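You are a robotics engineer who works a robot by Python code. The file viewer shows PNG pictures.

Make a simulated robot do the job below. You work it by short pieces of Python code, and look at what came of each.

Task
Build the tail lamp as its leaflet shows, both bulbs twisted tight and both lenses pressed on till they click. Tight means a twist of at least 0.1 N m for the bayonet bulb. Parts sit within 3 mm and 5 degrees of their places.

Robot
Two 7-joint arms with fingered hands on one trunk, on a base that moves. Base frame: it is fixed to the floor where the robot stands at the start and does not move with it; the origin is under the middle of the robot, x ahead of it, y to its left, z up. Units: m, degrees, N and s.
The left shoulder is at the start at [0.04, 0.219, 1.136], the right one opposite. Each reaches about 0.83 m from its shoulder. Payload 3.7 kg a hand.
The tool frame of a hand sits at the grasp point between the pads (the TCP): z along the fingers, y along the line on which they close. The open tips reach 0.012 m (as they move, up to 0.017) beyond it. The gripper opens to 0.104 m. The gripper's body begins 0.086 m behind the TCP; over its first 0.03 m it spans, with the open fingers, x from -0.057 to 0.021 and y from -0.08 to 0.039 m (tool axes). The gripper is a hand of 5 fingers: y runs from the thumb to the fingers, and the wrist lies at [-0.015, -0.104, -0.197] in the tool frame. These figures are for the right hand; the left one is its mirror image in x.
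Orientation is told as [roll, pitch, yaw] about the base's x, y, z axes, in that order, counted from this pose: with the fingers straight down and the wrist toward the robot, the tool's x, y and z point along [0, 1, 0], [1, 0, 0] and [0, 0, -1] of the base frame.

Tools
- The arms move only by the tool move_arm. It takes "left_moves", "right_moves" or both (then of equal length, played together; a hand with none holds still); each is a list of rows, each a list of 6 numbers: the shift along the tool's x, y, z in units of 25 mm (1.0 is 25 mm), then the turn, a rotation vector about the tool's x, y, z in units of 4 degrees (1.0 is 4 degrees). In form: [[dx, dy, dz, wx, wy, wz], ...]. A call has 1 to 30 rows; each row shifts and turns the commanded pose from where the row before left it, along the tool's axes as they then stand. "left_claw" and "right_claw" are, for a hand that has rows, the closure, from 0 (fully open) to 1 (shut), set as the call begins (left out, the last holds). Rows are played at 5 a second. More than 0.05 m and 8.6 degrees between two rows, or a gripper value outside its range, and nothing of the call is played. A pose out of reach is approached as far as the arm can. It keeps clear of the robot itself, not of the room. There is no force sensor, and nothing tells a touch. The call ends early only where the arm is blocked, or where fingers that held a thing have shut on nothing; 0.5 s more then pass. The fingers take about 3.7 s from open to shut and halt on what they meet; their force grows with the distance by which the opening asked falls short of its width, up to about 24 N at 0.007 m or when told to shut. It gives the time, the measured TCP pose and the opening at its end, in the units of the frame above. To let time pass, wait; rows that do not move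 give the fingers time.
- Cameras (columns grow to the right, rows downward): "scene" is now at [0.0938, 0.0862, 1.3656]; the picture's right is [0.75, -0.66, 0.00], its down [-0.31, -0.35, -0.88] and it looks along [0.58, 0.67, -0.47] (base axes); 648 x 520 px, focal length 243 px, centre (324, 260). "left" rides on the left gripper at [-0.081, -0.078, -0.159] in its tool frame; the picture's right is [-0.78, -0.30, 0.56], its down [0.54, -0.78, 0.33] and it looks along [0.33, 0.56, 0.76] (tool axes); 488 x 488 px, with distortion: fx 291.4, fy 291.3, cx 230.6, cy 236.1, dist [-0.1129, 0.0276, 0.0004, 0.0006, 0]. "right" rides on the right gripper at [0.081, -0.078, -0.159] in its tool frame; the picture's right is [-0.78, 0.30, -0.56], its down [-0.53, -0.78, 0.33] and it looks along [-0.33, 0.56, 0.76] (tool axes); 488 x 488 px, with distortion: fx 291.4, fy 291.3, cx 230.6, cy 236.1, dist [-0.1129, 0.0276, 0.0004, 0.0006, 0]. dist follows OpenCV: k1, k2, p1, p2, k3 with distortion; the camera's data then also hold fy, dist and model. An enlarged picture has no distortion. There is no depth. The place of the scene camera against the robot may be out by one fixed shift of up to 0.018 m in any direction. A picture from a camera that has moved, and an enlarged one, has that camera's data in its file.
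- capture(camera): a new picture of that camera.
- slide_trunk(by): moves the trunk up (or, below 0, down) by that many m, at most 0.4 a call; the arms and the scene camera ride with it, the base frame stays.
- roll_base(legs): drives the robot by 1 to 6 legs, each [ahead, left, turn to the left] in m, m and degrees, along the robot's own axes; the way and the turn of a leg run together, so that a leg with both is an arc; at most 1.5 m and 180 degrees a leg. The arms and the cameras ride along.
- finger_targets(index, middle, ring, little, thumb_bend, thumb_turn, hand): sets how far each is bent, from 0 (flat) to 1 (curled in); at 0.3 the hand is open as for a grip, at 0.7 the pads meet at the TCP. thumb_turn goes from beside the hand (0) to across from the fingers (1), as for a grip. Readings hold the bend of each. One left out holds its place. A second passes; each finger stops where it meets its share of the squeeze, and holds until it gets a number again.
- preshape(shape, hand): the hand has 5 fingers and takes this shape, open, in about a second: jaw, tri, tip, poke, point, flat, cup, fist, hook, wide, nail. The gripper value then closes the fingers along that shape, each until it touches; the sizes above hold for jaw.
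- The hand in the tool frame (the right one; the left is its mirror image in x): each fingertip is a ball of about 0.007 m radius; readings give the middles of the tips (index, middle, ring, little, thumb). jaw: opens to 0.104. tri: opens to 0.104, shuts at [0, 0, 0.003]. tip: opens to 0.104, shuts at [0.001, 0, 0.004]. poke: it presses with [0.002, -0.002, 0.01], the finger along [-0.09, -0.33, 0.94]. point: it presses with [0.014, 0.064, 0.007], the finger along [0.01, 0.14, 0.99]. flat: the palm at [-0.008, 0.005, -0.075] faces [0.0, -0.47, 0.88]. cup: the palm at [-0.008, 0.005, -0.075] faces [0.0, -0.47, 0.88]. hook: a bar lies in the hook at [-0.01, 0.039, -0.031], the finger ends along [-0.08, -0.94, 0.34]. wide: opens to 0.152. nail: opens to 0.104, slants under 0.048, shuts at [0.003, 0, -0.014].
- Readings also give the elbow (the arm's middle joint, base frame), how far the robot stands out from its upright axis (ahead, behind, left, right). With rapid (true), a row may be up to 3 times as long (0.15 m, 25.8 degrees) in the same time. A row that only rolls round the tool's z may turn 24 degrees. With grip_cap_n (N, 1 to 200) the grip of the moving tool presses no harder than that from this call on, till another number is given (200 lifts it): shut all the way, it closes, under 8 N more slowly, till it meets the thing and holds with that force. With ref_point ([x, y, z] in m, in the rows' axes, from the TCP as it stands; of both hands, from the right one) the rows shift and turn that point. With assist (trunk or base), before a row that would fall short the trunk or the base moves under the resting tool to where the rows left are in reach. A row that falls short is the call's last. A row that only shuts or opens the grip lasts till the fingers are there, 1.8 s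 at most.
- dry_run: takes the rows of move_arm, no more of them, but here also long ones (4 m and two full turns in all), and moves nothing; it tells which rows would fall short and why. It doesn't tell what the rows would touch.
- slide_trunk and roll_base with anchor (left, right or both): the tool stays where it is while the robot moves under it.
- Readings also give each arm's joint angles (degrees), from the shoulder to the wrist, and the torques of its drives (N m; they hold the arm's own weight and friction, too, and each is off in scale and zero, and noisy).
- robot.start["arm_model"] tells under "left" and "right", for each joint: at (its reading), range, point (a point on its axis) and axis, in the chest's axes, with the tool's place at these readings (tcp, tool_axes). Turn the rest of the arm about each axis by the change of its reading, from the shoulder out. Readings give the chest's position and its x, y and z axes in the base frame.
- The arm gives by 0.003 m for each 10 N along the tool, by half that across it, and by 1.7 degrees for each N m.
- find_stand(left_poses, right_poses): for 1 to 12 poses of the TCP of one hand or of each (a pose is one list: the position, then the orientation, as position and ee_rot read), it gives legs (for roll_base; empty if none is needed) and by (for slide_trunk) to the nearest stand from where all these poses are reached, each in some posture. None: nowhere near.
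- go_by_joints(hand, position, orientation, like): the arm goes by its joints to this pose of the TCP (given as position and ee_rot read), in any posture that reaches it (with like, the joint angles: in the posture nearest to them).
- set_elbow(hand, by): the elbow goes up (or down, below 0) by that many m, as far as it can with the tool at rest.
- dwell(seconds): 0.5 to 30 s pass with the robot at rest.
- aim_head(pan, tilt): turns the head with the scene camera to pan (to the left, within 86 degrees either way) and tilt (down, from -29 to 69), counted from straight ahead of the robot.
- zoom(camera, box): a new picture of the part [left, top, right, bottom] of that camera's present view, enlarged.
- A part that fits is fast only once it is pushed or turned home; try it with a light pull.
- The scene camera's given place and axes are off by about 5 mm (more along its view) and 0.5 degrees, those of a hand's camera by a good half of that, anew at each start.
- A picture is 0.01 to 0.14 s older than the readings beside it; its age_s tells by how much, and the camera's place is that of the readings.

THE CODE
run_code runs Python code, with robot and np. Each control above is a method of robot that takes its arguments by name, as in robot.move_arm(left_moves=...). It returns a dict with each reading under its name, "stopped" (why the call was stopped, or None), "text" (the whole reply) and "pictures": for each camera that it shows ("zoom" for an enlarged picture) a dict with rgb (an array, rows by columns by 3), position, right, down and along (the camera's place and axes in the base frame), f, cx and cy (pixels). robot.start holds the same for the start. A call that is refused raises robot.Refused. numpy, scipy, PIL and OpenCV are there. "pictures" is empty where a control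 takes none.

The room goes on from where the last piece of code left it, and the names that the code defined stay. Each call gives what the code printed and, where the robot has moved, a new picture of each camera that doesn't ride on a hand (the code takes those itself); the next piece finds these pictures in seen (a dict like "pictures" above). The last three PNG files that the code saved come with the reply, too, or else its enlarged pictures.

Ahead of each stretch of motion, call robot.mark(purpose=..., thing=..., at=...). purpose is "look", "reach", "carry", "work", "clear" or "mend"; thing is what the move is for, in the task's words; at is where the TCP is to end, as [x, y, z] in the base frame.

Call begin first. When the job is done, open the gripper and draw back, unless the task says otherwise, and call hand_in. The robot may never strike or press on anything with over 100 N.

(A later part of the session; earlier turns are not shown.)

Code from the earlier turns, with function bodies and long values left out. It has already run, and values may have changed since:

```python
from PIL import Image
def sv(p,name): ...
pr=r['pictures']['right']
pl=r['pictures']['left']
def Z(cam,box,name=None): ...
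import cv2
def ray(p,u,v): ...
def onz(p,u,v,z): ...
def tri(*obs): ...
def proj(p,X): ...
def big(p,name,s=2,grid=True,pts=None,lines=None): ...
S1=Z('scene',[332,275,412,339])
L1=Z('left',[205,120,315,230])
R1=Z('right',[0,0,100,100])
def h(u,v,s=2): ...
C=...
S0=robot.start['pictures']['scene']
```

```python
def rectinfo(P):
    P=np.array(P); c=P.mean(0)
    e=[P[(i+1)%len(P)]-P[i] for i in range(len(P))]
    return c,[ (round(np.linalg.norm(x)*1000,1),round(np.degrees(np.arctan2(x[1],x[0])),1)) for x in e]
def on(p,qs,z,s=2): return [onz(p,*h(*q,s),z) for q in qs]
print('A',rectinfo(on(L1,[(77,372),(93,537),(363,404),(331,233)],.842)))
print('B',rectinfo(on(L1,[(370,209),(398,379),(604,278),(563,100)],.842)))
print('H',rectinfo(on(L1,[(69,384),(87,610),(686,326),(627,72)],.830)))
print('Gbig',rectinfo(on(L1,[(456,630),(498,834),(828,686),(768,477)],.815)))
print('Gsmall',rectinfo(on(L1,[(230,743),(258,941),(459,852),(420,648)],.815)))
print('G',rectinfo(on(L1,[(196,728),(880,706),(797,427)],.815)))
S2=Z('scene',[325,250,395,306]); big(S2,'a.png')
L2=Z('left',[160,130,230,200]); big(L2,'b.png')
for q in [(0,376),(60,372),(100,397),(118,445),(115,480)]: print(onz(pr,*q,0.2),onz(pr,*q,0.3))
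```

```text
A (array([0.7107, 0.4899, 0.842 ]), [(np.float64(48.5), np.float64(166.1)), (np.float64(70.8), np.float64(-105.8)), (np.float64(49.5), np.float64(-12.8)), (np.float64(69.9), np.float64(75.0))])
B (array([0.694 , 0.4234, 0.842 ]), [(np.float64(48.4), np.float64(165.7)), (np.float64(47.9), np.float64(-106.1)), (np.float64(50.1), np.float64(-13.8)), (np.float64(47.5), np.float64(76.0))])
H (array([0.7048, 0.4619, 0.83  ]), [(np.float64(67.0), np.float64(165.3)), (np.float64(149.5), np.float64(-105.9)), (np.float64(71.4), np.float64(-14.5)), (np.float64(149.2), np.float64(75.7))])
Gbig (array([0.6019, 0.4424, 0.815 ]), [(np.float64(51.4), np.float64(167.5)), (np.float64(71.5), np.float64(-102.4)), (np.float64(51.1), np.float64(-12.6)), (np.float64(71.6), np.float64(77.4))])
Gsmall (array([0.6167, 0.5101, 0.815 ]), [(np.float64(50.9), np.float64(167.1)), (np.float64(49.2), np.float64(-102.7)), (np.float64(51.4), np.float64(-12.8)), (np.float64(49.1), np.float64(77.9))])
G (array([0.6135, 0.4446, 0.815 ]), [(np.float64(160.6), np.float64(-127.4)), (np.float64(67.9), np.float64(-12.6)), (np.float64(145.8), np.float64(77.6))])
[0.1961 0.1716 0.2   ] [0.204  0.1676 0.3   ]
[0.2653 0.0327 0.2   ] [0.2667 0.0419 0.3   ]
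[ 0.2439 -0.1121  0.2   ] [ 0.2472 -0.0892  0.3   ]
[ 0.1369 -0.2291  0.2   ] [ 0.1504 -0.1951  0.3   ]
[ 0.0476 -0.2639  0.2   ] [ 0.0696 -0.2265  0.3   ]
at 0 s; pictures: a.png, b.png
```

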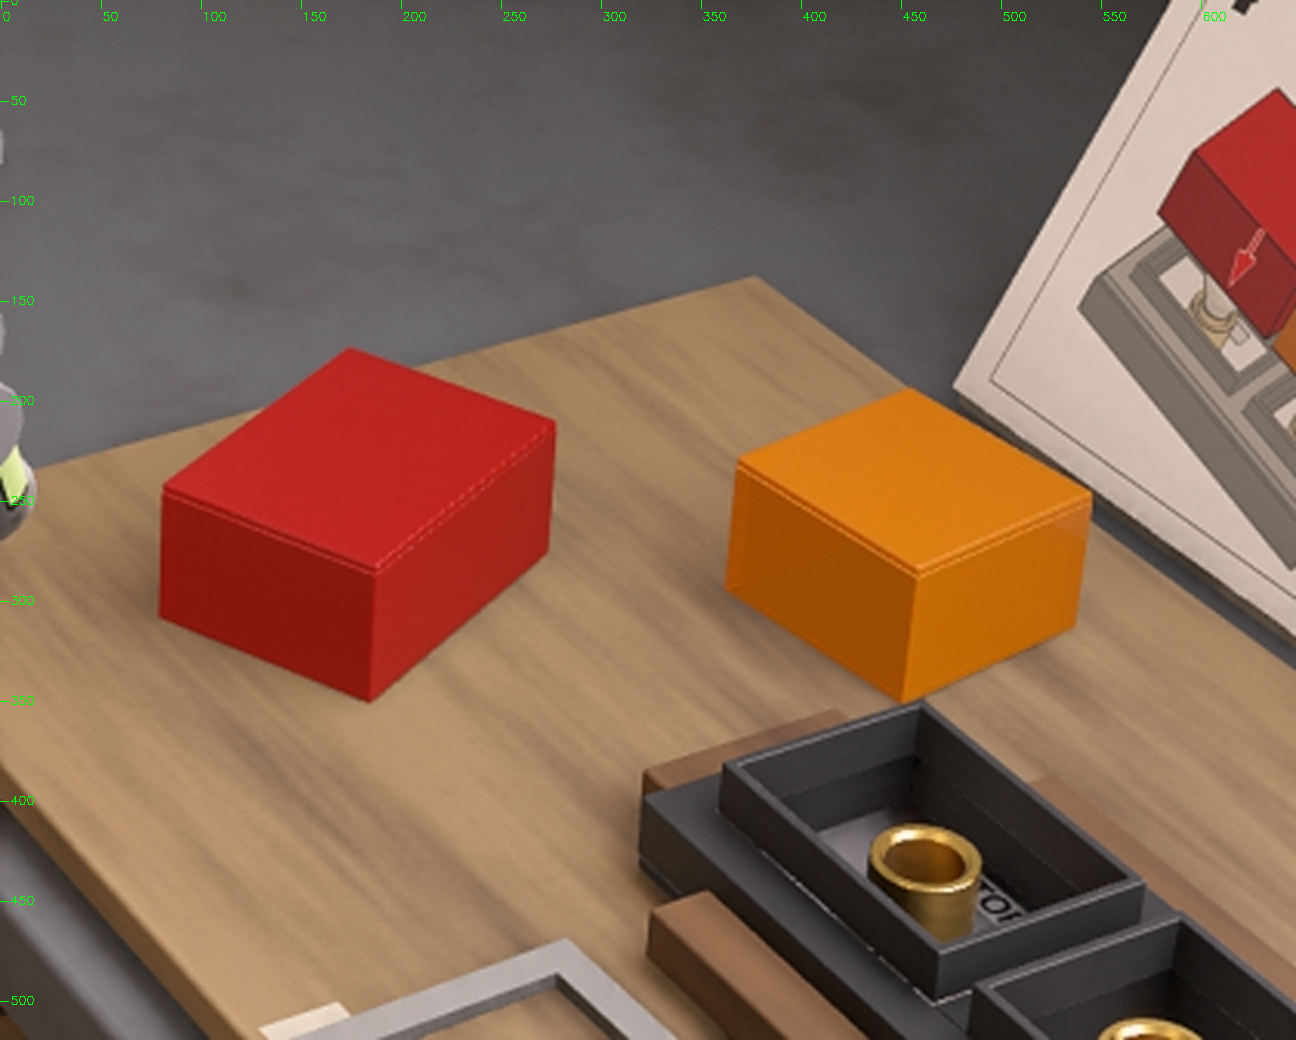

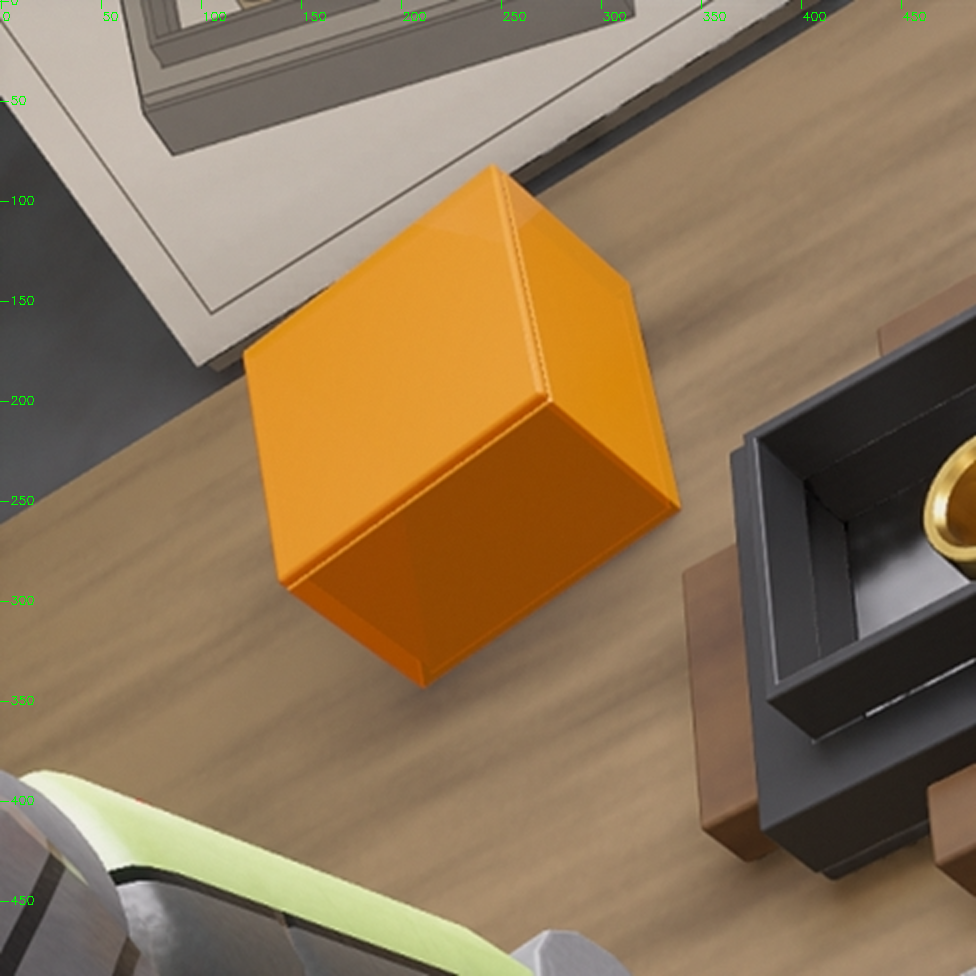

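```python
from scipy.spatial.transform import Rotation as Rot, Slerp
from scipy.optimize import least_squares
R0=np.array([[0,1,0],[1,0,0],[0,0,-1.]])
def RM(rpy): return Rot.from_euler('xyz',rpy,degrees=True).as_matrix()@R0
def RPY(R): return Rot.from_matrix(R@R0.T).as_euler('xyz',degrees=True)
def Rz(a): return Rot.from_euler('z',a,degrees=True).as_matrix()
def rows_from(p,R,poses):
    rows=[];p=np.array(p,float)
    for q,Q in poses:
        q=np.array(q,float)
        rows.append(list(map(float,np.r_[R.T@(q-p)/0.025,Rot.from_matrix(R.T@Q).as_rotvec(degrees=True)/4])))
        p,R=q,Q
    return rows
AM=robot.start['arm_model']
def FK(hand,q):
    m=AM[hand];R=np.eye(3);t=np.zeros(3);pts=[]
    for i in range(7):
        a=np.array(m['axis'][i]);a/=np.linalg.norm(a);p=np.array(m['point'][i])
        pts.append(R@p+t)
        Ri=Rot.from_rotvec(a*np.radians(q[i]-m['at'][i])).as_matrix()
        t=t+R@(p-Ri@p);R=R@Ri
    return R@np.array(m['tcp'])+t,R@np.array(m['tool_axes']).T,np.array(pts)
def room(u,v,z): return Rz(-15)@np.array([u,v,z])
def test(stand,seq,hand='left',dz=0):
    u,v,hd=stand;b=room(u,v,dz);Q=Rz(hd-15)
    poses=[(Q.T@(room(*s[:3])-b),Q.T@RM([0,0,s[3]-15])) for s in seq]
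    rows=rows_from(robot.start[hand+'_position'],RM(robot.start[hand+'_ee_rot']),poses)
    return robot.dry_run(**{hand+'_moves':rows})
seq=[(.473,.62,.92,92),(.473,.62,.80,92),(.473,.62,.90,92),(.5,.62,.90,0),(.562,.616,.9,-90),(.562,.616,.83,-90)]
for st in [(.07,.33,0),(.07,.25,0),(.07,.25,15),(.07,.42,0)]:
    r=test(st,seq);print(st,r['text'])
print(r.keys())
```

```text
(0.07, 0.33, 0) left hand would fall short: row 2 (row 2: joint 1, 2 at its end (1 is at the shoulder); short by 0.035 m and 0.0 degrees; another posture of the arm reaches the last pose; with assist the robot looks for a place from which the rows are in reach)
left fingertips at the last pose, as now bent (base frame): [[0.486, 0.226, 0.829], [0.503, 0.225, 0.828], [0.52, 0.224, 0.832], [0.535, 0.227, 0.851], [0.492, 0.343, 0.83]]
(0.07, 0.25, 0) every row is in reach
left fingertips at the last pose, as now bent (base frame): [[0.486, 0.306, 0.829], [0.503, 0.305, 0.828], [0.52, 0.304, 0.832], [0.535, 0.307, 0.851], [0.492, 0.423, 0.83]]
(0.07, 0.25, 15) every row is in reach
left fingertips at the last pose, as now bent (base frame): [[0.549, 0.17, 0.829], [0.565, 0.165, 0.828], [0.581, 0.159, 0.832], [0.597, 0.158, 0.851], [0.585, 0.281, 0.83]]
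(0.07, 0.42, 0) left hand would fall short: row 1, 2, 3, 4, 6 (row 1: joint 1, 2 at its end (1 is at the shoulder); short by 0.024 m and 7.0 degrees; another posture of the arm reaches the last pose; with assist the robot looks for a place from which the rows are in reach)
left fingertips at the last pose, as now bent (base frame): [[0.486, 0.136, 0.829], [0.503, 0.135, 0.828], [0.52, 0.134, 0.832], [0.535, 0.137, 0.851], [0.492, 0.253, 0.83]]
dict_keys(['stopped', 'text', 'left hand would fall short', 'left fingertips at the last pose, as now bent (base frame)', 'pictures'])
at 0 s; pictures: scene
```

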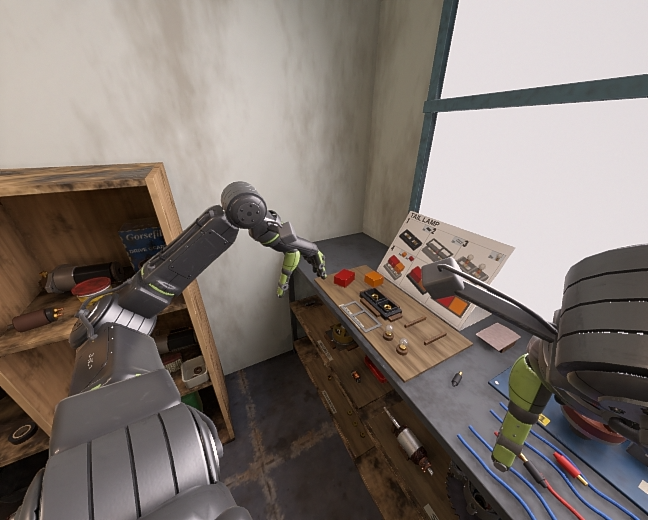

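```python
def toroom(P): return np.array(P)@Rz(-15)
# scene offset from housing corners
off=np.mean([onz(L1,*h(*C[k][1]),.842)-onz(S1,*h(*C[k][0]),.842) for k in C if k[:2] in('A_','B_')],0);print('off',off)
red=np.array(on(S2,[(162,488),(377,568),(556,421),(350,347)],.846))+off
amb=np.array(on(S2,[(737,459),(919,569),(1092,493),(909,387)],.846))+off
ambL=np.array(on(L2,[(279,581),(544,395),(494,164),(243,353)],.846))
for P in (red,amb,ambL): print(rectinfo(P),toroom(P.mean(0)))
print('A by S',rectinfo(on(S1,[C[k][0] for k in('A_fl','A_nl','A_nr','A_fr')],.842)))
seq=[(.473,.62,.92,92),(.473,.62,.80,92),(.473,.62,.88,92),(.52,.62,.89,0),(.562,.616,.88,-90),(.562,.616,.83,-90),(.562,.616,.9,-90),
(.49,.495,.91,20),(.49,.495,.84,20),(.49,.495,.91,20),(.562,.657,.91,60),(.562,.657,.85,60),(.562,.657,.85,-80),(.562,.657,.91,-80),
(.49,.435,.91,20),(.49,.435,.84,20),(.49,.435,.9,20),(.562,.588,.91,60),(.562,.588,.85,60),(.562,.588,.85,-80),(.562,.588,.91,-80),
(.62,.777,.91,0),(.62,.777,.83,0),(.562,.588,.91,0),(.562,.588,.84,0),(.53,.83,.91,110),(.53,.83,.83,110),(.53,.83,.91,110),(.562,.657,.91,0),(.562,.657,.84,0)]
for st in [(.07,.28,0),(.07,.24,0),(.07,.2,0),(.04,.26,0),(.07,.3,-10),(.07,.35,-20),(.07,.4,-25)]:
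    print(st)
    for s in (seq[:14],seq[14:]):
        try: print('   ',test(st,s)['text'].split('\n')[0][:250])
        except robot.Refused as e: print(e)
```

```text
off [ 0.0011 -0.0189  0.    ]
(array([0.721 , 0.6563, 0.846 ]), [(np.float64(55.0), np.float64(-77.0)), (np.float64(75.6), np.float64(12.5)), (np.float64(55.0), np.float64(101.8)), (np.float64(76.9), np.float64(-167.5))]) [0.5266 0.8206 0.846 ]
(array([0.8059, 0.5702, 0.846 ]), [(np.float64(55.1), np.float64(-95.5)), (np.float64(53.2), np.float64(-5.9)), (np.float64(55.6), np.float64(83.7)), (np.float64(53.9), np.float64(174.6))]) [0.6309 0.7593 0.846 ]
(array([0.8066, 0.5688, 0.846 ]), [(np.float64(55.7), np.float64(-97.7)), (np.float64(54.1), np.float64(-6.5)), (np.float64(55.5), np.float64(83.2)), (np.float64(53.2), np.float64(173.4))]) [0.6319 0.7582 0.846 ]
A by S (array([0.7095, 0.5088, 0.842 ]), [(np.float64(49.4), np.float64(166.1)), (np.float64(69.0), np.float64(-103.8)), (np.float64(48.8), np.float64(-13.7)), (np.float64(68.9), np.float64(75.8))])
(0.07, 0.28, 0)
    every row is in reach
    every row is in reach
(0.07, 0.24, 0)
    left hand would fall short: row 6 (row 6: joint 1, 2 at its end (1 is at the shoulder); short by 0.01 m and 0.0 degrees; another posture of the arm reaches the last pose; with assist the robot looks for a place from which the rows are in reach)
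    every row is in reach
(0.07, 0.2, 0)
    every row is in reach
    every row is in reach
(0.04, 0.26, 0)
    every row is in reach
    every row is in reach
(0.07, 0.3, -10)
    every row is in reach
    every row is in reach
(0.07, 0.35, -20)
    left hand would fall short: row 2, 8, 9, 10 (row 2: joint 1, 7 at its end (1 is at the shoulder); short by 0.041 m and 0.0 degrees; another posture of the arm reaches the last pose; with assist the robot looks for a place from which the rows are in r
    every row is in reach
(0.07, 0.4, -25)
    left hand would fall short: row 1, 2, 3, 4, 5, 8, 9, 10, 11 (row 1: joint 2, 7 at its end (1 is at the shoulder); short by 0.003 m and 1.0 degrees; another posture of the arm reaches the last pose; with assist the robot looks for a place from which t
    every row is in reach
at 0 s; pictures: scene
```

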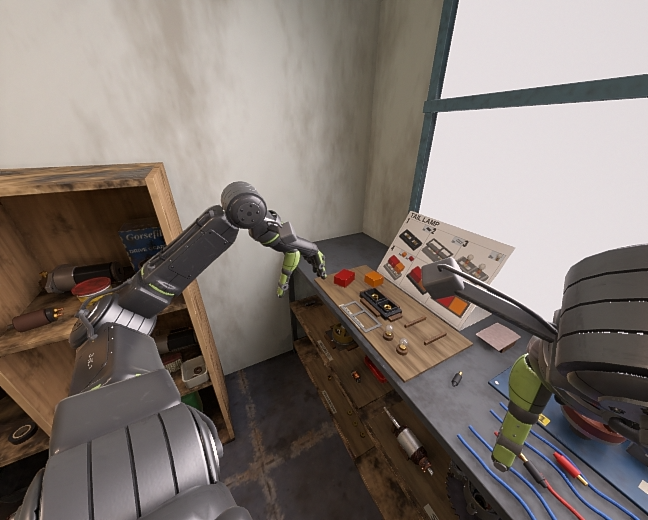

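```python
rng=np.array(AM['left']['range'])
def IK(hand,p,R,q0,w=0.004):
    mid=rng.mean(1);half=(rng[:,1]-rng[:,0])/2
    def f(q):
        t,Q,_=FK(hand,q)
        return np.r_[(t-p)*10,Rot.from_matrix(Q@R.T).as_rotvec()*2,w*((q-mid)/half)**3]
    s=least_squares(f,np.clip(q0,rng[:,0]+.1,rng[:,1]-.1),bounds=(rng[:,0],rng[:,1]),max_nfev=60)
    return s.x,np.linalg.norm(s.fun[:3])/10
key=[(.473,.62,.81,92),(.52,.62,.89,0),(.562,.616,.83,-90),(.49,.435,.84,20),(.562,.588,.85,60),(.562,.657,.85,-80),(.527,.82,.83,117),(.632,.758,.83,99),(.562,.657,.84,0)]
import time;t0=time.time()
for st,dz in [((.06,.24,0),0),((.06,.24,0),-.06)]:
    u,v,hd=st;b=room(u,v,1.135+dz);Q=Rz(hd-15);q=np.array(AM['left']['at']);print(st,dz)
    for s in key:
        q,e=IK('left',Q.T@(room(*s[:3])-b),Q.T@RM([0,0,s[3]-15]),q)
        print('  ',s,np.round(q),round(e,4),'elbow',toroom(Q@FK('left',q)[2][3]+b))
print(time.time()-t0)
```

```text
(0.06, 0.24, 0) 0
   (0.473, 0.62, 0.81, 92) [  60.   59.  -77.  109.   48. -111.  138.] 0.0 elbow [0.2563 0.7199 1.0529]
   (0.52, 0.62, 0.89, 0) [ 50.  82. -56. 114.  61. -56.  38.] 0.0 elbow [0.1545 0.768  1.1049]
   (0.562, 0.616, 0.83, -90) [ 63.  53. -63.  56. 111. -87. -93.] 0.0 elbow [0.2854 0.7007 1.0541]
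   (0.49, 0.435, 0.84, 20) [ 56.  50. -73. 127.  30. -96.  89.] 0.0 elbow [0.2835 0.6876 1.0196]
   (0.562, 0.588, 0.85, 60) [ 68.  55. -78. 103.  41. -98. 106.] 0.0 elbow [0.2837 0.706  1.0675]
   (0.562, 0.657, 0.85, -80) [ 71.  59. -75.  55. 121. -81. -90.] 0.0 elbow [0.2707 0.7189 1.084 ]
   (0.527, 0.82, 0.83, 117) [ 104.   55. -147.   93.   59.  -80. -172.] 0.0527 elbow [0.2885 0.7099 1.1667]
   (0.632, 0.758, 0.83, 99) [ 100.   44. -147.   87.   49.  -70. -172.] 0.0543 elbow [0.3327 0.6706 1.161 ]
   (0.562, 0.657, 0.84, 0) [  95.   76. -115.   98. -114.   37. -143.] 0.0 elbow [0.196  0.7593 1.1376]
(0.06, 0.24, 0) -0.06
   (0.473, 0.62, 0.81, 92) [  85.   62.  -98.  112.   61. -110.  141.] 0.0 elbow [0.2655 0.7269 1.0606]
   (0.52, 0.62, 0.89, 0) [ 67.  83. -63. 115.  69. -64.  35.] 0.0 elbow [0.1556 0.769  1.0628]
   (0.562, 0.616, 0.83, -90) [ 72.  56. -68.  60. 115. -90. -88.] 0.0 elbow [0.2836 0.7104 1.0262]
   (0.49, 0.435, 0.84, 20) [ 81.  52. -88. 130.  45. -94.  97.] 0.0 elbow [0.3061 0.6956 1.044 ]
   (0.562, 0.588, 0.85, 60) [  94.   56. -101.  105.   56.  -95.  110.] 0.0 elbow [0.2905 0.71   1.0876]
   (0.562, 0.657, 0.85, -80) [  93.   61. -103.   58.  134.  -80.  -89.] 0.0 elbow [0.2697 0.7246 1.0825]
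   (0.527, 0.82, 0.83, 117) [ 112.   56. -147.   97.   62.  -88. -172.] 0.0615 elbow [0.2787 0.7127 1.1323]
   (0.632, 0.758, 0.83, 99) [ 108.   45. -147.   93.   53.  -76. -172.] 0.0628 elbow [0.3255 0.6727 1.1314]
   (0.562, 0.657, 0.84, 0) [  95.   78. -103.  101. -108.   48. -150.] 0.0 elbow [0.1819 0.7634 1.0795]
1.3784241676330566
at 0 s; pictures: none, as the robot has not moved
```

```python
t0=time.time()
def ZP(cam,pts,full=None,margin=4,minw=None):
    if full is None: full=robot.capture(camera=cam)['pictures'][cam]
    q=proj(full,pts);H,W=full['rgb'].shape[:2]
    lo=q.min(0)-margin;hi=q.max(0)+margin
    lo=np.clip(lo,0,[W-10,H-10]);hi=np.clip(hi,10,[W,H])
    p=Z(cam,[int(lo[0]),int(lo[1]),int(hi[0]),int(hi[1])]);p['cam']=cam
    return p
def cube(c,r):
    r=np.ones(3)*r
    return np.array([np.array(c)+r*np.array([a,b,d]) for a in(-1,1) for b in(-1,1) for d in(-1,1)])
V0={}
for cam,full in (('scene',S0),('left',pl),('right',pr)):
    V0[cam]=[full,ZP(cam,cube(room(.52,.62,.83),[.08,.08,.015]),full),ZP(cam,cube(room(.49,.465,.835),[.03,.05,.025]),full),ZP(cam,cube(room(.56,.42,.82),[.16,.1,.01]),full)]
print(time.time()-t0)
robot.mark(purpose='reach',thing='gasket',at=list(map(float,room(.473,.62,.82))))
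st=robot.roll_base(legs=[[0.08,0.222,-15]]);print(st['text'])
```

```text
2.892270565032959
time_s: 2.3
left_position: [0.586, 0.556, 1.0577]
left_ee_rot: [-0.2, 0.1, -15.0]
left_finger_gap: 0.1034
left_shape: jaw
left_bend: [0.3, 0.3, 0.3, 0.3, 0.3, 0.97]
left_fingertips: [[-0.0057, 0.0587, 0.0027], [0.0109, 0.0587, 0.0045], [0.0281, 0.0603, 0.0], [0.043, 0.0575, -0.0192], [0.0003, -0.0593, 0.0022]]
left_joint angles: [-15.6, 77.3, 51.3, 116.0, 82.3, -91.6, 15.9]
left_joint torques: [4.21, 13.82, 5.15, -0.33, -0.09, 0.82, 0.1]
left_elbow: [0.283, 0.7125, 1.0809]
right_position: [0.4681, 0.1643, 1.0939]
right_ee_rot: [-0.2, 0.3, -15.1]
right_finger_gap: 0.1036
right_shape: jaw
right_bend: [0.3, 0.3, 0.3, 0.3, 0.3, 0.97]
right_fingertips: [[0.0051, 0.0581, 0.0025], [-0.0107, 0.0592, 0.0041], [-0.0281, 0.0595, 0.0007], [-0.0436, 0.0567, -0.0193], [0.0007, -0.0595, 0.0018]]
right_joint angles: [114.1, 9.0, -79.1, 114.3, -98.1, 103.1, -76.9]
right_joint torques: [12.53, 2.23, 5.34, -2.56, -0.68, 0.26, 0.01]
right_elbow: [0.3591, -0.1169, 1.2684]
trunk travel left (down, up): [-0.373, 0.098]
robot x, y, heading: [0.1132, 0.2087, -15.1]
stands out: [0.445, 0.361, 0.599, 0.31]
chest position: [0.1122, 0.2101, 1.1358]
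chest axes: [[0.9653, -0.2611, -0.0012], [0.2611, 0.9653, -0.0033], [0.0021, 0.0029, 1.0]]
head pan, tilt: [48.9, 27.8]
at 2 s; pictures: scene, 044_zoom.png, 045_zoom.png, 046_zoom.png
```

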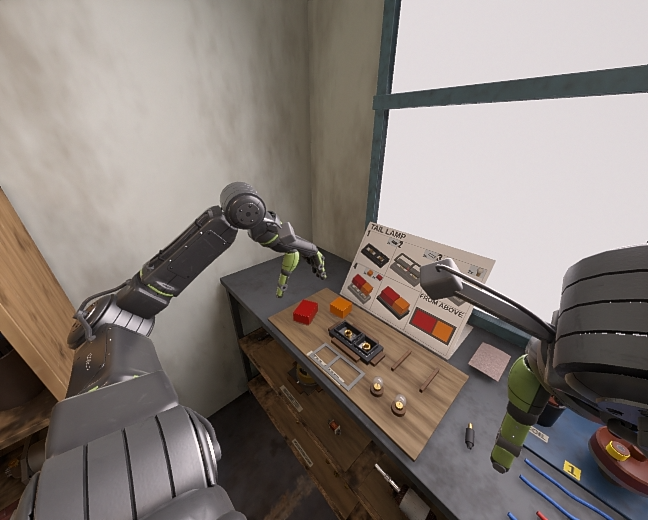

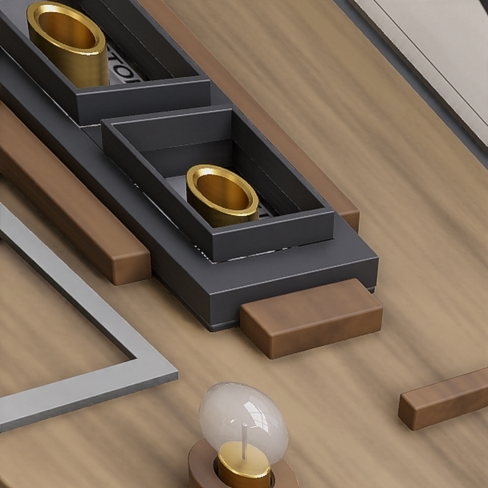

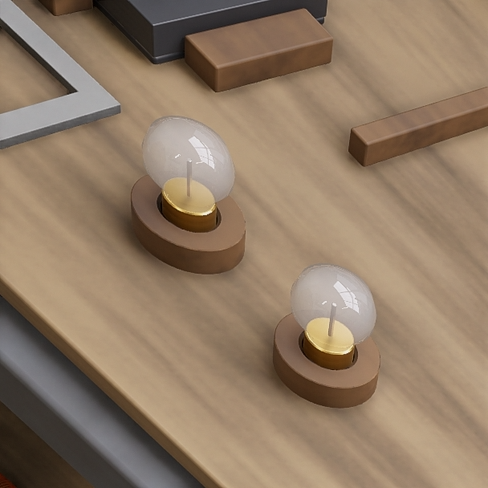

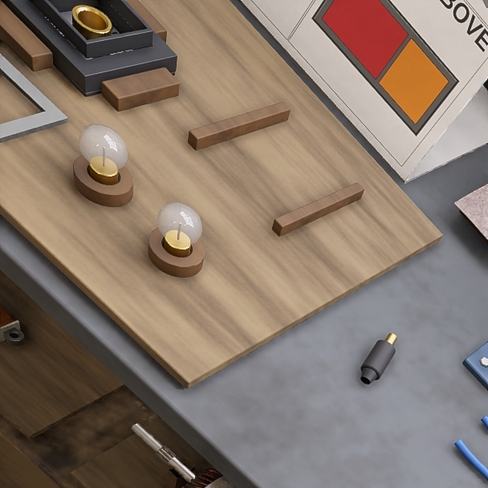

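```python
STOPS=[dict(st=robot.start,V=V0)]
def shoot(st,cams=('scene','left'),targets=None):
    V={}
    if targets is None: targets=[cube(room(.52,.62,.83),[.08,.08,.015]),cube(room(.49,.465,.835),[.03,.05,.025]),cube(room(.58,.79,.83),[.09,.07,.02])]
    for cam in cams:
        full=robot.capture(camera=cam)['pictures'][cam];full['cam']=cam
        V[cam]=[full]
        for T in targets:
            try: V[cam].append(ZP(cam,T,full))
            except Exception as e: V[cam].append(None)
    STOPS.append(dict(st=st,V=V));return V
V1=shoot(st,('scene','left','right'))
big(V1['left'][0],'a.png');big(V1['left'][1],'b.png');big(V1['scene'][1],'c.png')
```

```text
at 2 s; pictures: a.png, b.png, c.png
```

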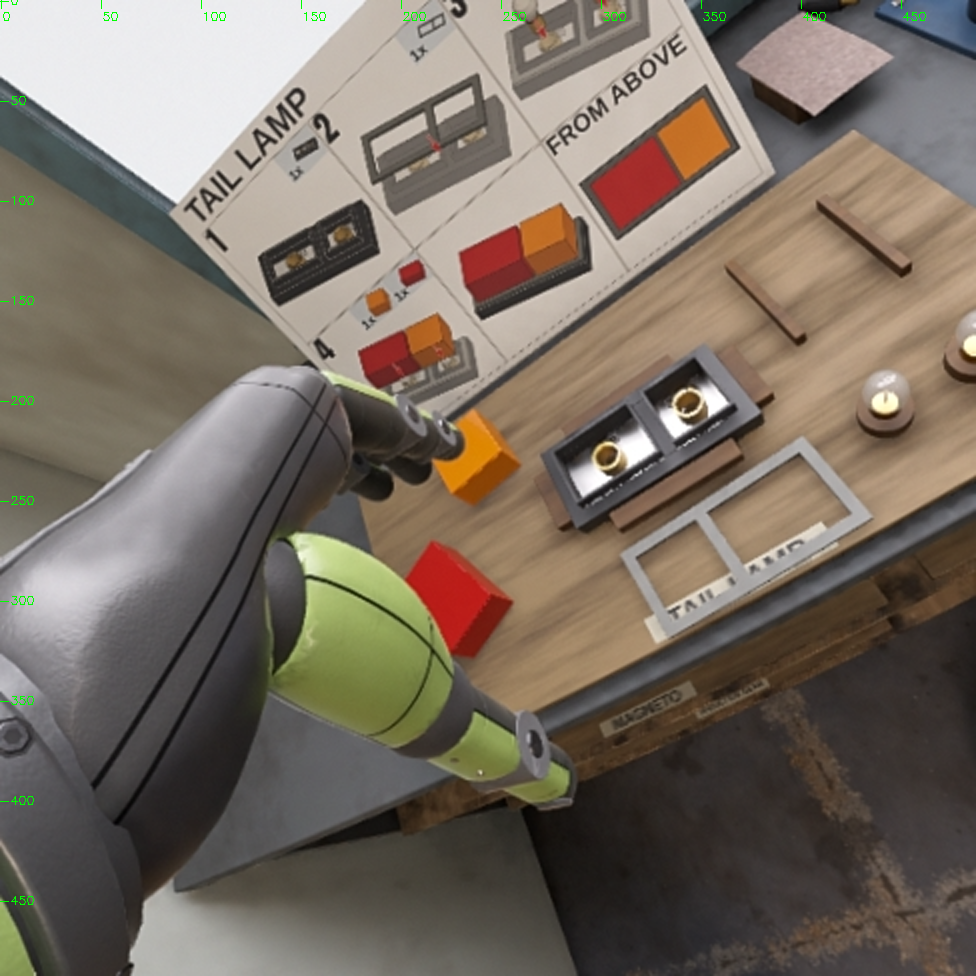

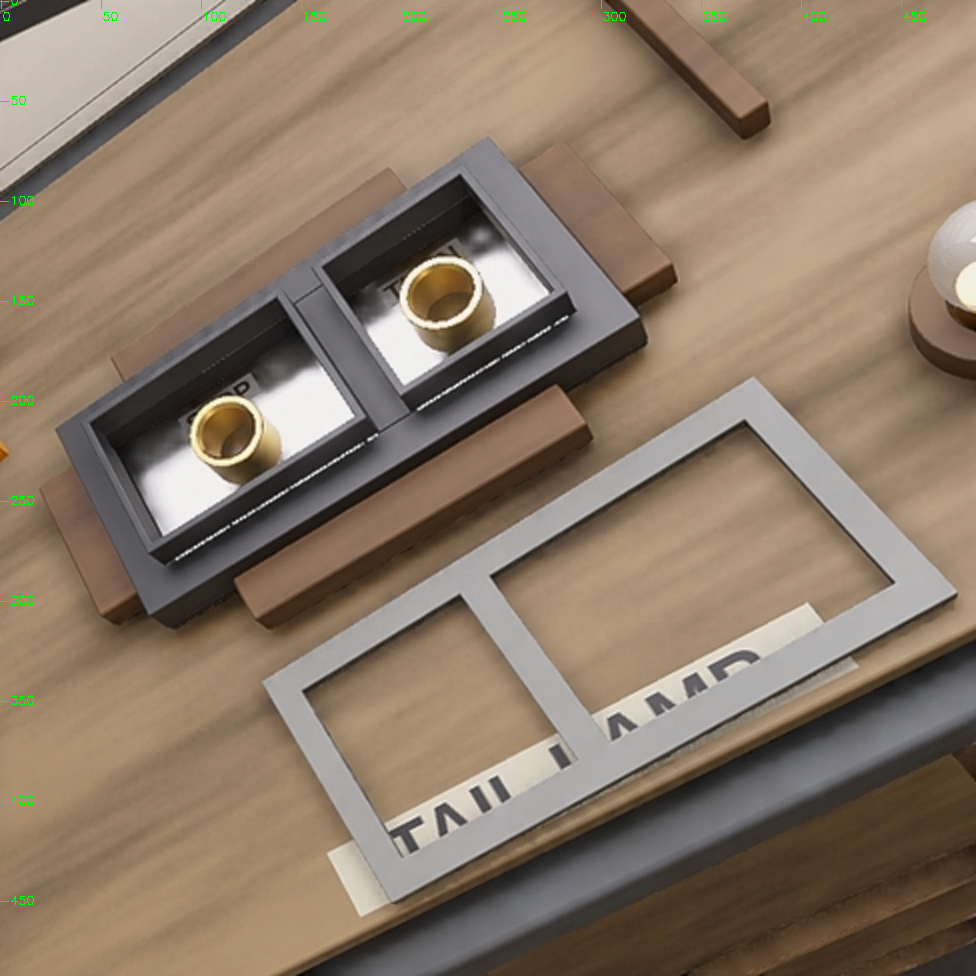

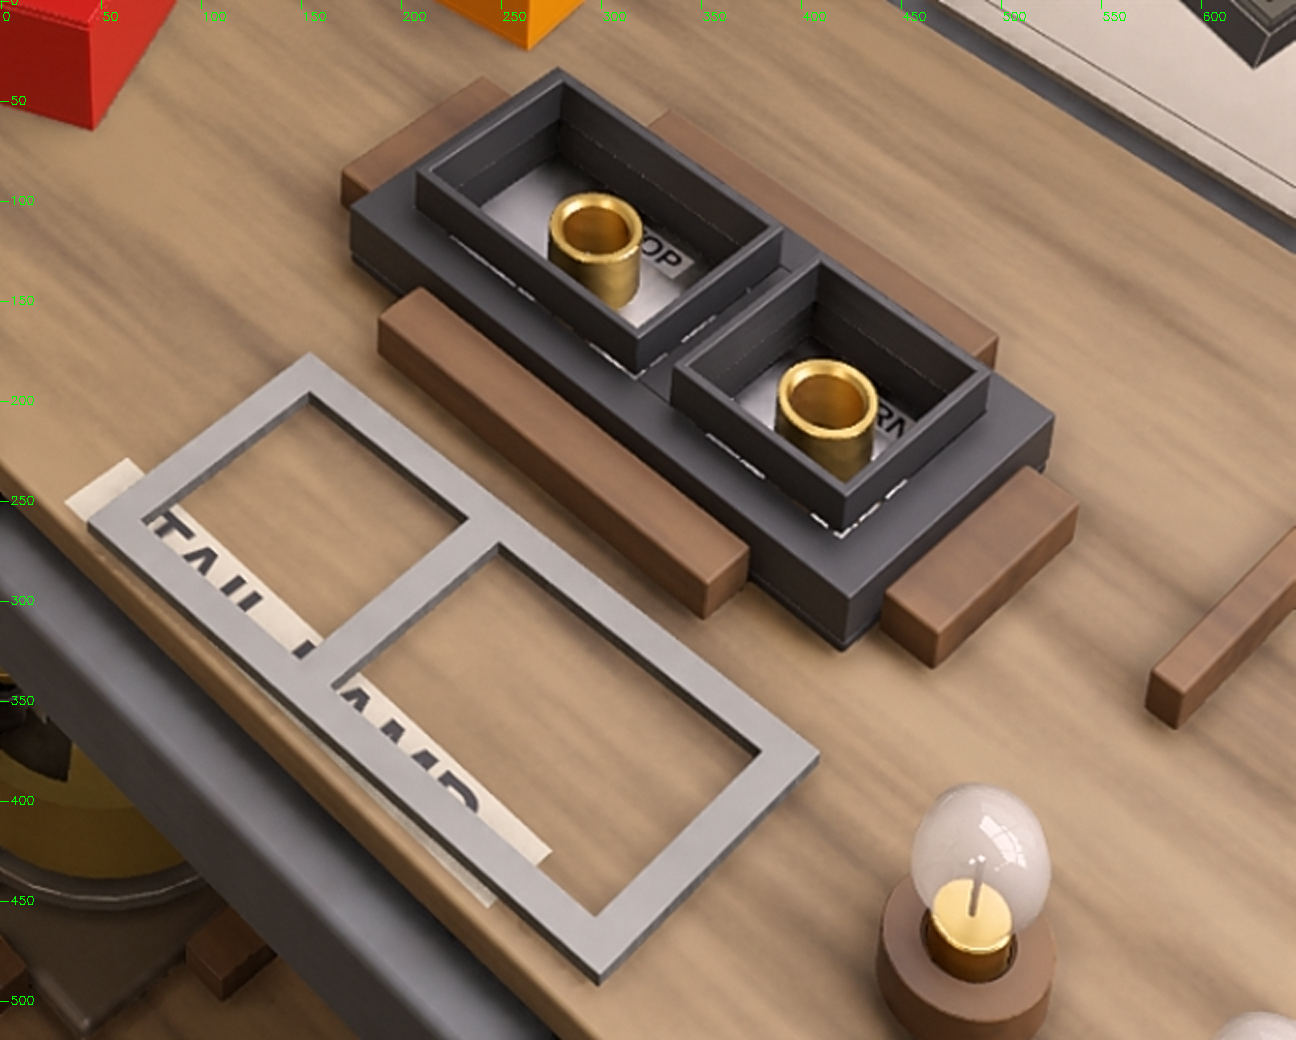

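```python
big(Z('scene',[335,215,500,360]),'a.png');big(V1['left'][3],'b.png');big(V1['right'][0],'c.png')
```

```text
at 2 s; pictures: a.png, b.png, c.png
```

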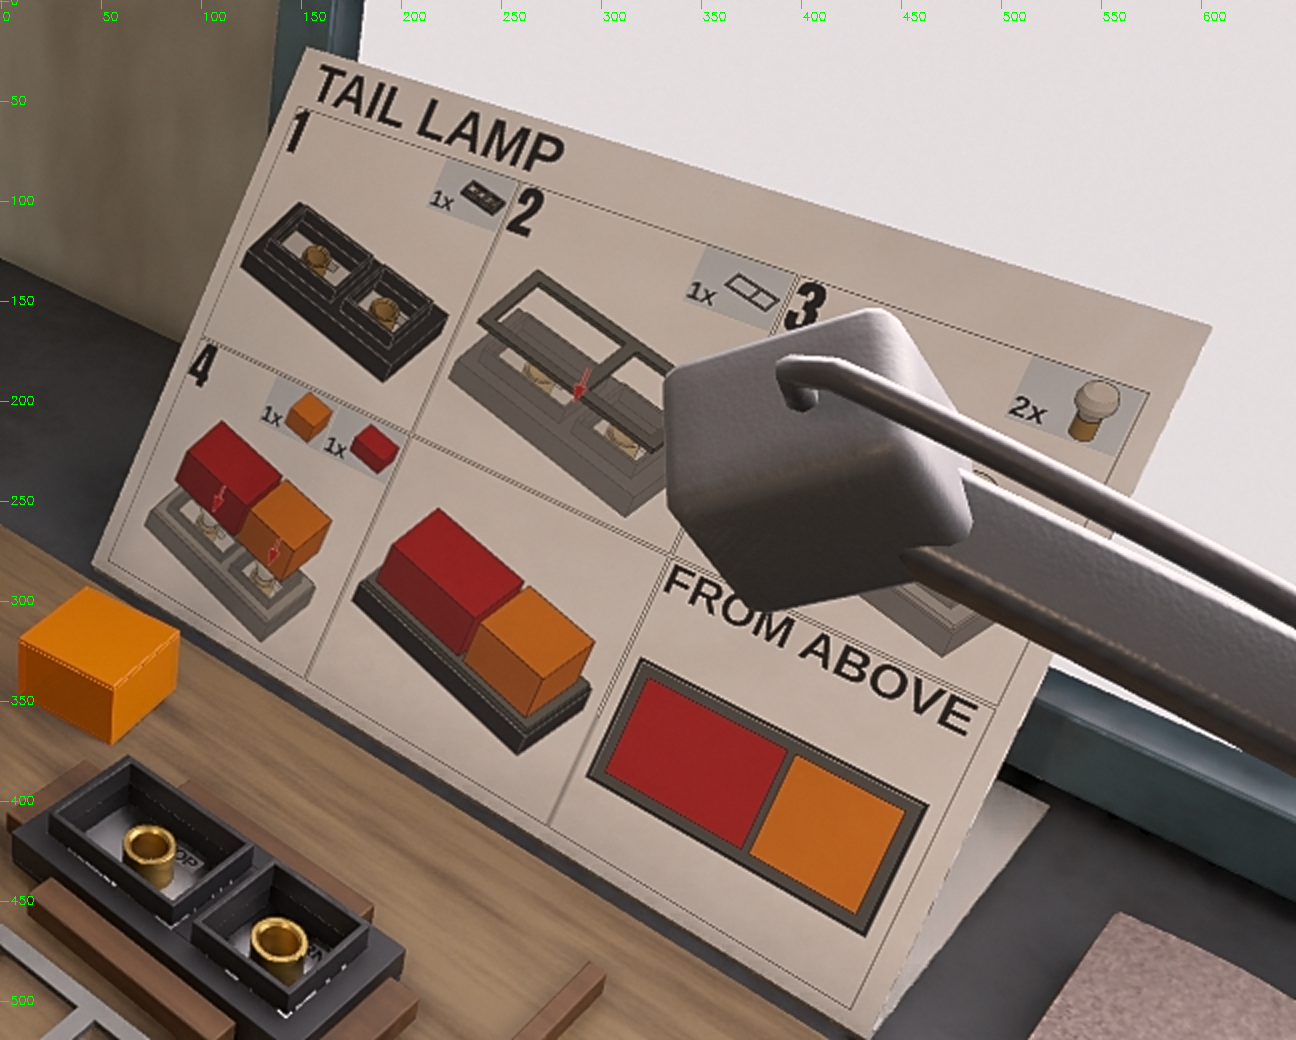

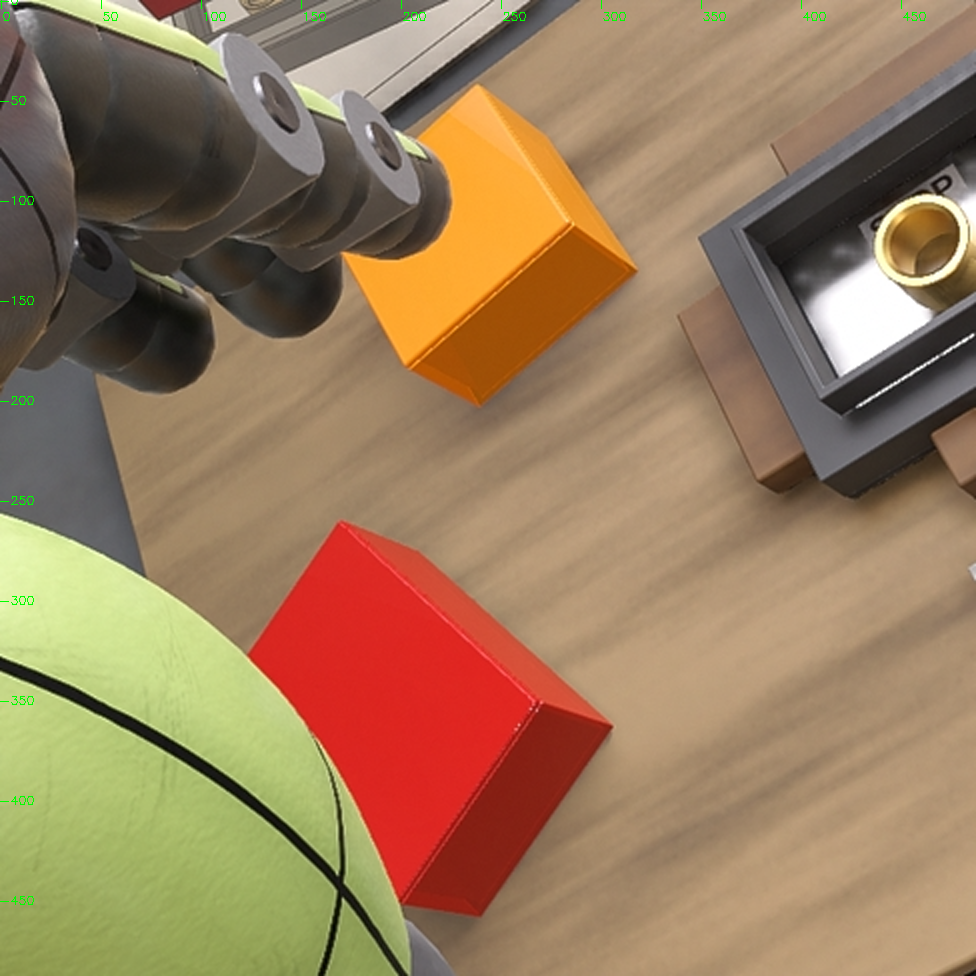

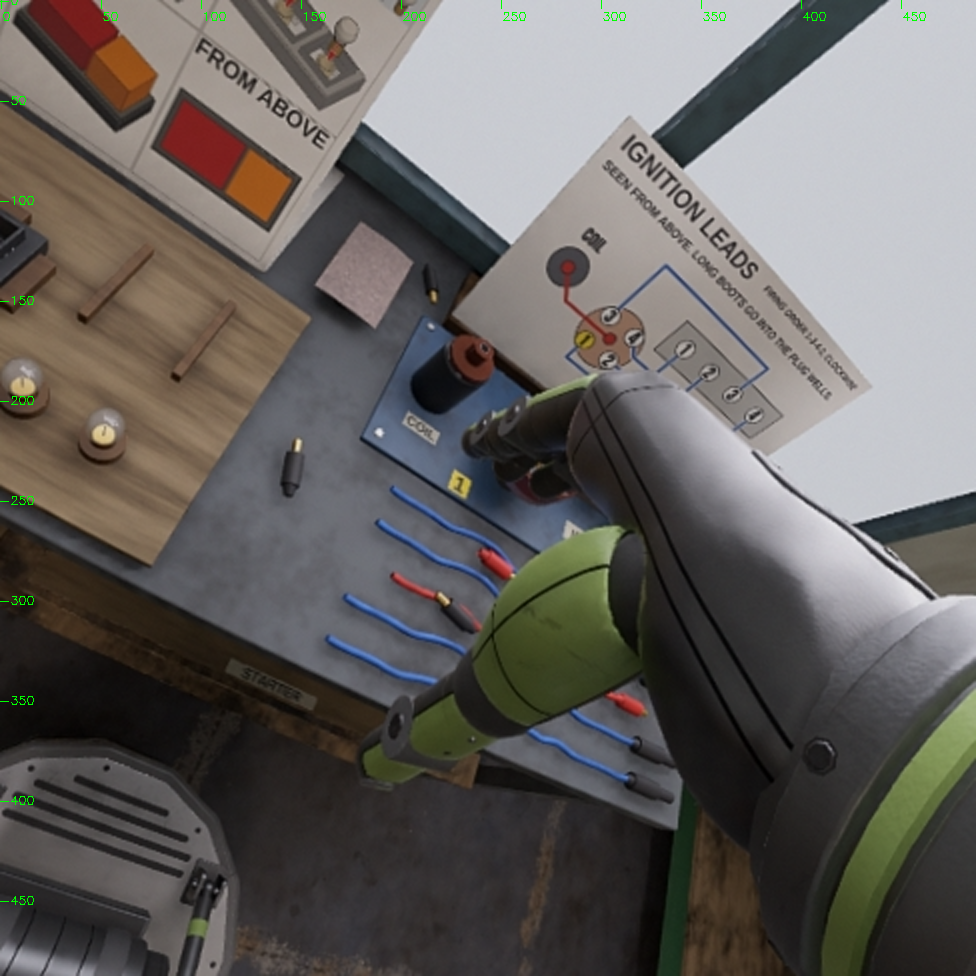

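```python
P=dict(hx=.704,hy=.462,ha=-14.5,zb=.812,hH=.018,hC=.030,hS=.021,W=.069,L=.149,cw=.049,la=.070,lb=.048,g=.010,t=.002,
 gx=.607,gy=.471,ga=167.4,gt=.003,GW=.068,GL=.146,c=.001,
 rx=.721,ry=.656,ra=102.5,ax=.806,ay=.569,aa=83.5,lm=.003,lh=.034,rs=.0105)
def rect(x0,x1,y0,y1,z): return {'fl':(x1,y1,z),'nl':(x0,y1,z),'nr':(x0,y0,z),'fr':(x1,y0,z)}
def localpts(P):
    T=P['la']+P['g']+P['lb'];cw=P['cw']/2;t=P['t'];c=P['c']
    A=(T/2-P['la'],T/2);B=(-T/2,-T/2+P['lb'])
    H={};G={};Rd={};Am={}
    def add(D,n,r):
        for k,v in r.items(): D[n+'_'+k]=v
    add(H,'A',rect(-cw,cw,*A,P['hC']));add(H,'B',rect(-cw,cw,*B,P['hC']))
    add(H,'Ai',rect(-cw+t,cw-t,A[0]+t,A[1]-t,P['hC']));add(H,'Bi',rect(-cw+t,cw-t,B[0]+t,B[1]-t,P['hC']))
    add(H,'Ab',rect(-cw,cw,*A,P['hH']));add(H,'Bb',rect(-cw,cw,*B,P['hH']))
    add(H,'H',rect(-P['W']/2,P['W']/2,-P['L']/2,P['L']/2,P['hH']));add(H,'Hb',rect(-P['W']/2,P['W']/2,-P['L']/2,P['L']/2,0))
    H['sA']=(0,sum(A)/2,P['hS']);H['sB']=(0,sum(B)/2,P['hS'])
    add(G,'G',rect(-P['GW']/2,P['GW']/2,-P['GL']/2,P['GL']/2,P['gt']));add(G,'Gu',rect(-P['GW']/2,P['GW']/2,-P['GL']/2,P['GL']/2,0))
    add(G,'GA',rect(-cw-c,cw+c,A[0]-c,A[1]+c,P['gt']));add(G,'GB',rect(-cw-c,cw+c,B[0]-c,B[1]+c,P['gt']))
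    m=P['lm']
    for D,n,l in ((Rd,'R',P['la']),(Am,'M',P['lb'])):
        add(D,n,rect(-cw-m,cw+m,-l/2-m,l/2+m,P['lh']));add(D,n+'b',rect(-cw-m,cw+m,-l/2-m,l/2+m,0))
    return dict(h=H,g=G,r=Rd,a=Am)
def rz(a):
    a=np.radians(a);c,s=np.cos(a),np.sin(a);return np.array([[c,-s,0],[s,c,0],[0,0,1]])
def objpose(P,o): return np.array([P[o+'x'],P[o+'y'],P['zb']]),rz(P[o+'a'])
def worldpts(P):
    out={}
    for o,D in localpts(P).items():
        t,R=objpose(P,o);X=np.array(list(D.values()))@R.T+t
        out.update(zip(D.keys(),X))
    return out
def rv(w): return cv2.Rodrigues(np.asarray(w,float))[0]
MNT={c:np.zeros(6) for c in('scene','left','right')};DLT={}
def corr(p,si,cam,M=None,D=None):
    m=(M or MNT)[cam];d=(D if D is not None else DLT).get((si,cam),np.zeros(6))
    Rc=np.array([p['right'],p['down'],p['along']]).T;pos=np.array(p['position'])+Rc@m[:3];Rc=Rc@rv(m[3:])
    piv=np.array(STOPS[si]['st'][cam+'_position']) if cam!='scene' else np.array(p['position'])
    Q=rv(d[3:]);pos=piv+Q@(pos-piv)+d[:3];Rc=Q@Rc
    q=dict(p);q.update(position=pos,right=Rc[:,0],down=Rc[:,1],along=Rc[:,2]);return q
OBS=[]
def addobs(p,si,cam,d,s=2): OBS.append((p,si,cam,list(d.keys()),np.array([h(*v,s) for v in d.values()])))
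# gasket is turned by a half turn: its local fl is the world's nr
gm={'G_fr':'G_nl','G_nr':'G_fl','G_fl':'G_nr'}
for i,(p,cam) in enumerate(((S1,'scene'),(L1,'left'),(R1,'right'))):
    addobs(p,0,cam,{gm.get(k,k):v[i] for k,v in C.items() if v[i]})
addobs(L1,0,'left',dict(GA_nr=(456,630),GA_fr=(498,834),GA_fl=(828,686),GA_nl=(768,477),GB_nr=(230,743),GB_fr=(258,941),GB_fl=(459,852),GB_nl=(420,648)))
addobs(S2,0,'scene',dict(R_fl=(162,488),R_nl=(377,568),R_nr=(556,421),R_fr=(350,347),Rb_fl=(159,617),Rb_nl=(369,703),Rb_nr=(548,550),M_fl=(737,459),M_nl=(919,569),M_nr=(1092,493),M_fr=(909,387),Mb_fl=(725,588),Mb_nl=(903,704),Mb_nr=(1075,625)))
addobs(L2,0,'left',dict(M_fl=(279,581),M_nl=(544,395),M_nr=(494,164),M_fr=(243,353),Mb_fl=(424,687),Mb_nl=(681,507),Mb_nr=(630,283)))
addobs(V1['left'][1],1,'left',dict(A_fl=(83,422),A_nl=(152,548),A_nr=(366,421),A_fr=(283,288),B_fl=(313,266),B_nl=(400,398),B_nr=(563,292),B_fr=(462,167),H_fl=(57,428),H_nl=(149,614),H_nr=(640,317),H_fr=(489,136),
 G_nr=(262,682),G_fr=(393,902),G_fl=(956,593),G_nl=(753,377),GB_nr=(302,690),GB_fr=(402,857),GB_fl=(578,759),GB_nl=(460,593),GA_nr=(490,575),GA_fr=(610,741),GA_fl=(894,582),GA_nl=(745,419),sA=(228,433),sB=(442,294),Hb_nl=(174,629),Hb_nr=(648,342)))
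addobs(V1['left'][3],1,'left',dict(M_nr=(478,84),M_nl=(570,221),M_fl=(408,366),Mb_nl=(637,269),Mb_fl=(479,405),R_nr=(340,520),R_nl=(537,701),Rb_nl=(613,726),Rb_fl=(481,916),H_fl=(699,237),H_nl=(820,477)))
addobs(V1['scene'][1],1,'scene',dict(A_fl=(558,68),A_nl=(416,170),A_nr=(638,337),A_fr=(783,226),B_fl=(820,253),B_nl=(673,366),B_nr=(847,495),B_fr=(990,371),H_nl=(351,208),H_nr=(848,597),H_fr=(1054,416),Hb_nr=(843,651),
 G_nr=(310,352),G_fr=(88,523),G_fl=(599,975),G_nl=(820,755),GB_nr=(310,391),GB_fr=(141,520),GB_fl=(300,659),GB_nl=(468,518),GA_nr=(499,541),GA_fr=(331,686),GA_fl=(596,916),GA_nl=(761,751),sA=(596,228),sB=(828,399)))
EOBS=[]
def BA(free=None,verbose=True):
    global P,MNT,DLT
    keys=[k for k in P if free is None or k in free]
    dk=sorted({(o[1],o[2]) for o in OBS+EOBS});cams=list(MNT)
    sc=np.array([1. if k in('ha','ga','ra','aa') else 1e-3 for k in keys])
    x0=np.r_[np.array([P[k] for k in keys])/sc,np.concatenate([MNT[c] for c in cams])*1e3,np.concatenate([DLT.get(k,np.zeros(6)) for k in dk])*1e3]
    n=len(keys)
    def un(x):
        Q=dict(P);Q.update(zip(keys,x[:n]*sc));y=x[n:].reshape(-1,6)*1e-3
        return Q,dict(zip(cams,y[:3])),dict(zip(dk,y[3:]))
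    def f(x):
        Q,M,D=un(x);W=worldpts(Q);r=[(x[:n]-x0[:n])*0.01]
        for c in cams: r.append(M[c]/(np.r_[[.012]*3,[.009]*3] if c=='scene' else np.r_[.003,.003,.005,[.005]*3]))
        for k in dk: r.append(D[k]/(np.r_[[.002]*3,[.002]*3] if k[1]=='scene' else np.r_[[.0004]*3,[.002]*3]))
        for p,si,cam,names,uv in OBS:
            e=((proj(corr(p,si,cam,M,D),[W[k] for k in names])-uv)/0.9).ravel()
            r.append(e/(1+e*e/4)**.25)
        for p,si,cam,segs,idx,tt,uv,nn in EOBS:
            A=np.array([W[a] for a,b in segs])[idx];B=np.array([W[b] for a,b in segs])[idx]
            e=((proj(corr(p,si,cam,M,D),A+(B-A)*tt[:,None])-uv)*nn).sum(1)/0.6
            r.append(0.4*np.sign(e)*np.sqrt(np.log1p(e*e)))
        return np.concatenate(r)
    s=least_squares(f,x0,max_nfev=30)
    P,MNT,D=un(s.x);DLT.update(D)
    sd=np.sqrt(np.diag(np.linalg.inv(s.jac.T@s.jac)))
    if verbose:
        print('cost',s.cost,len(s.fun));print(', '.join(f"{k} {s.x[i]:.1f}±{sd[i]:.1f}" for i,k in enumerate(keys)))
        for i,c in enumerate(cams): print(c,np.round(MNT[c]*1e3,1),np.round(sd[n+6*i:n+6*i+6],1))
        for k in dk: print(k,np.round(DLT[k]*1e3,1))
BA()
print(Rz(14.5)@(np.array(V1['scene'][0]['position'])-st['chest position']),np.array(S0['position'])-robot.start['chest position'])
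```

```text
cost 63.09957442167701 356
hx 707.3±2.6, hy 465.6±2.7, ha -14.3±0.2, zb 811.5±3.5, hH 16.6±0.3, hC 28.7±0.3, hS 19.4±0.3, W 70.9±0.4, L 149.5±0.7, cw 49.3±0.3, la 69.6±0.4, lb 47.3±0.3, g 10.6±0.2, t 2.0±100.0, gx 610.6±2.5, gy 473.5±2.7, ga 167.7±0.2, gt 2.6±0.4, GW 67.5±0.4, GL 145.8±0.7, c 0.9±0.1, rx 723.6±2.9, ry 659.2±3.4, ra 101.8±0.3, ax 807.8±3.0, ay 572.0±3.1, aa 83.7±0.2, lm 3.0±0.1, lh 34.4±0.2, rs 10.5±100.0
scene [10.7  2.2 -8.8 -1.8  3.5  4.3] [3.2 3.3 3.3 2.2 3.3 2.5]
left [-0.8 -1.   3.3 -1.8 -1.9 -3.5] [2.4 2.5 3.1 2.8 2.3 2.7]
right [-0.6  1.1 -2.6 -2.3 -2.   1.8] [2.4 2.2 3.3 3.4 3.7 3.5]
(0, 'left') [ 0.1  0.  -0.1  0.7 -0.7  0.6]
(0, 'right') [-0.   0.  -0.   0.3  0.2 -0.3]
(0, 'scene') [-0.8 -0.9  0.3  0.3  0.2  0.5]
(1, 'left') [-0.1 -0.   0.1 -0.5  0.9  0.2]
(1, 'scene') [ 1.   0.2 -0.3 -0.3  0.  -0.7]
[0.093  0.0841 0.2297] [0.0916 0.0833 0.2306]
at 2 s; pictures: none, as the robot has not moved
```

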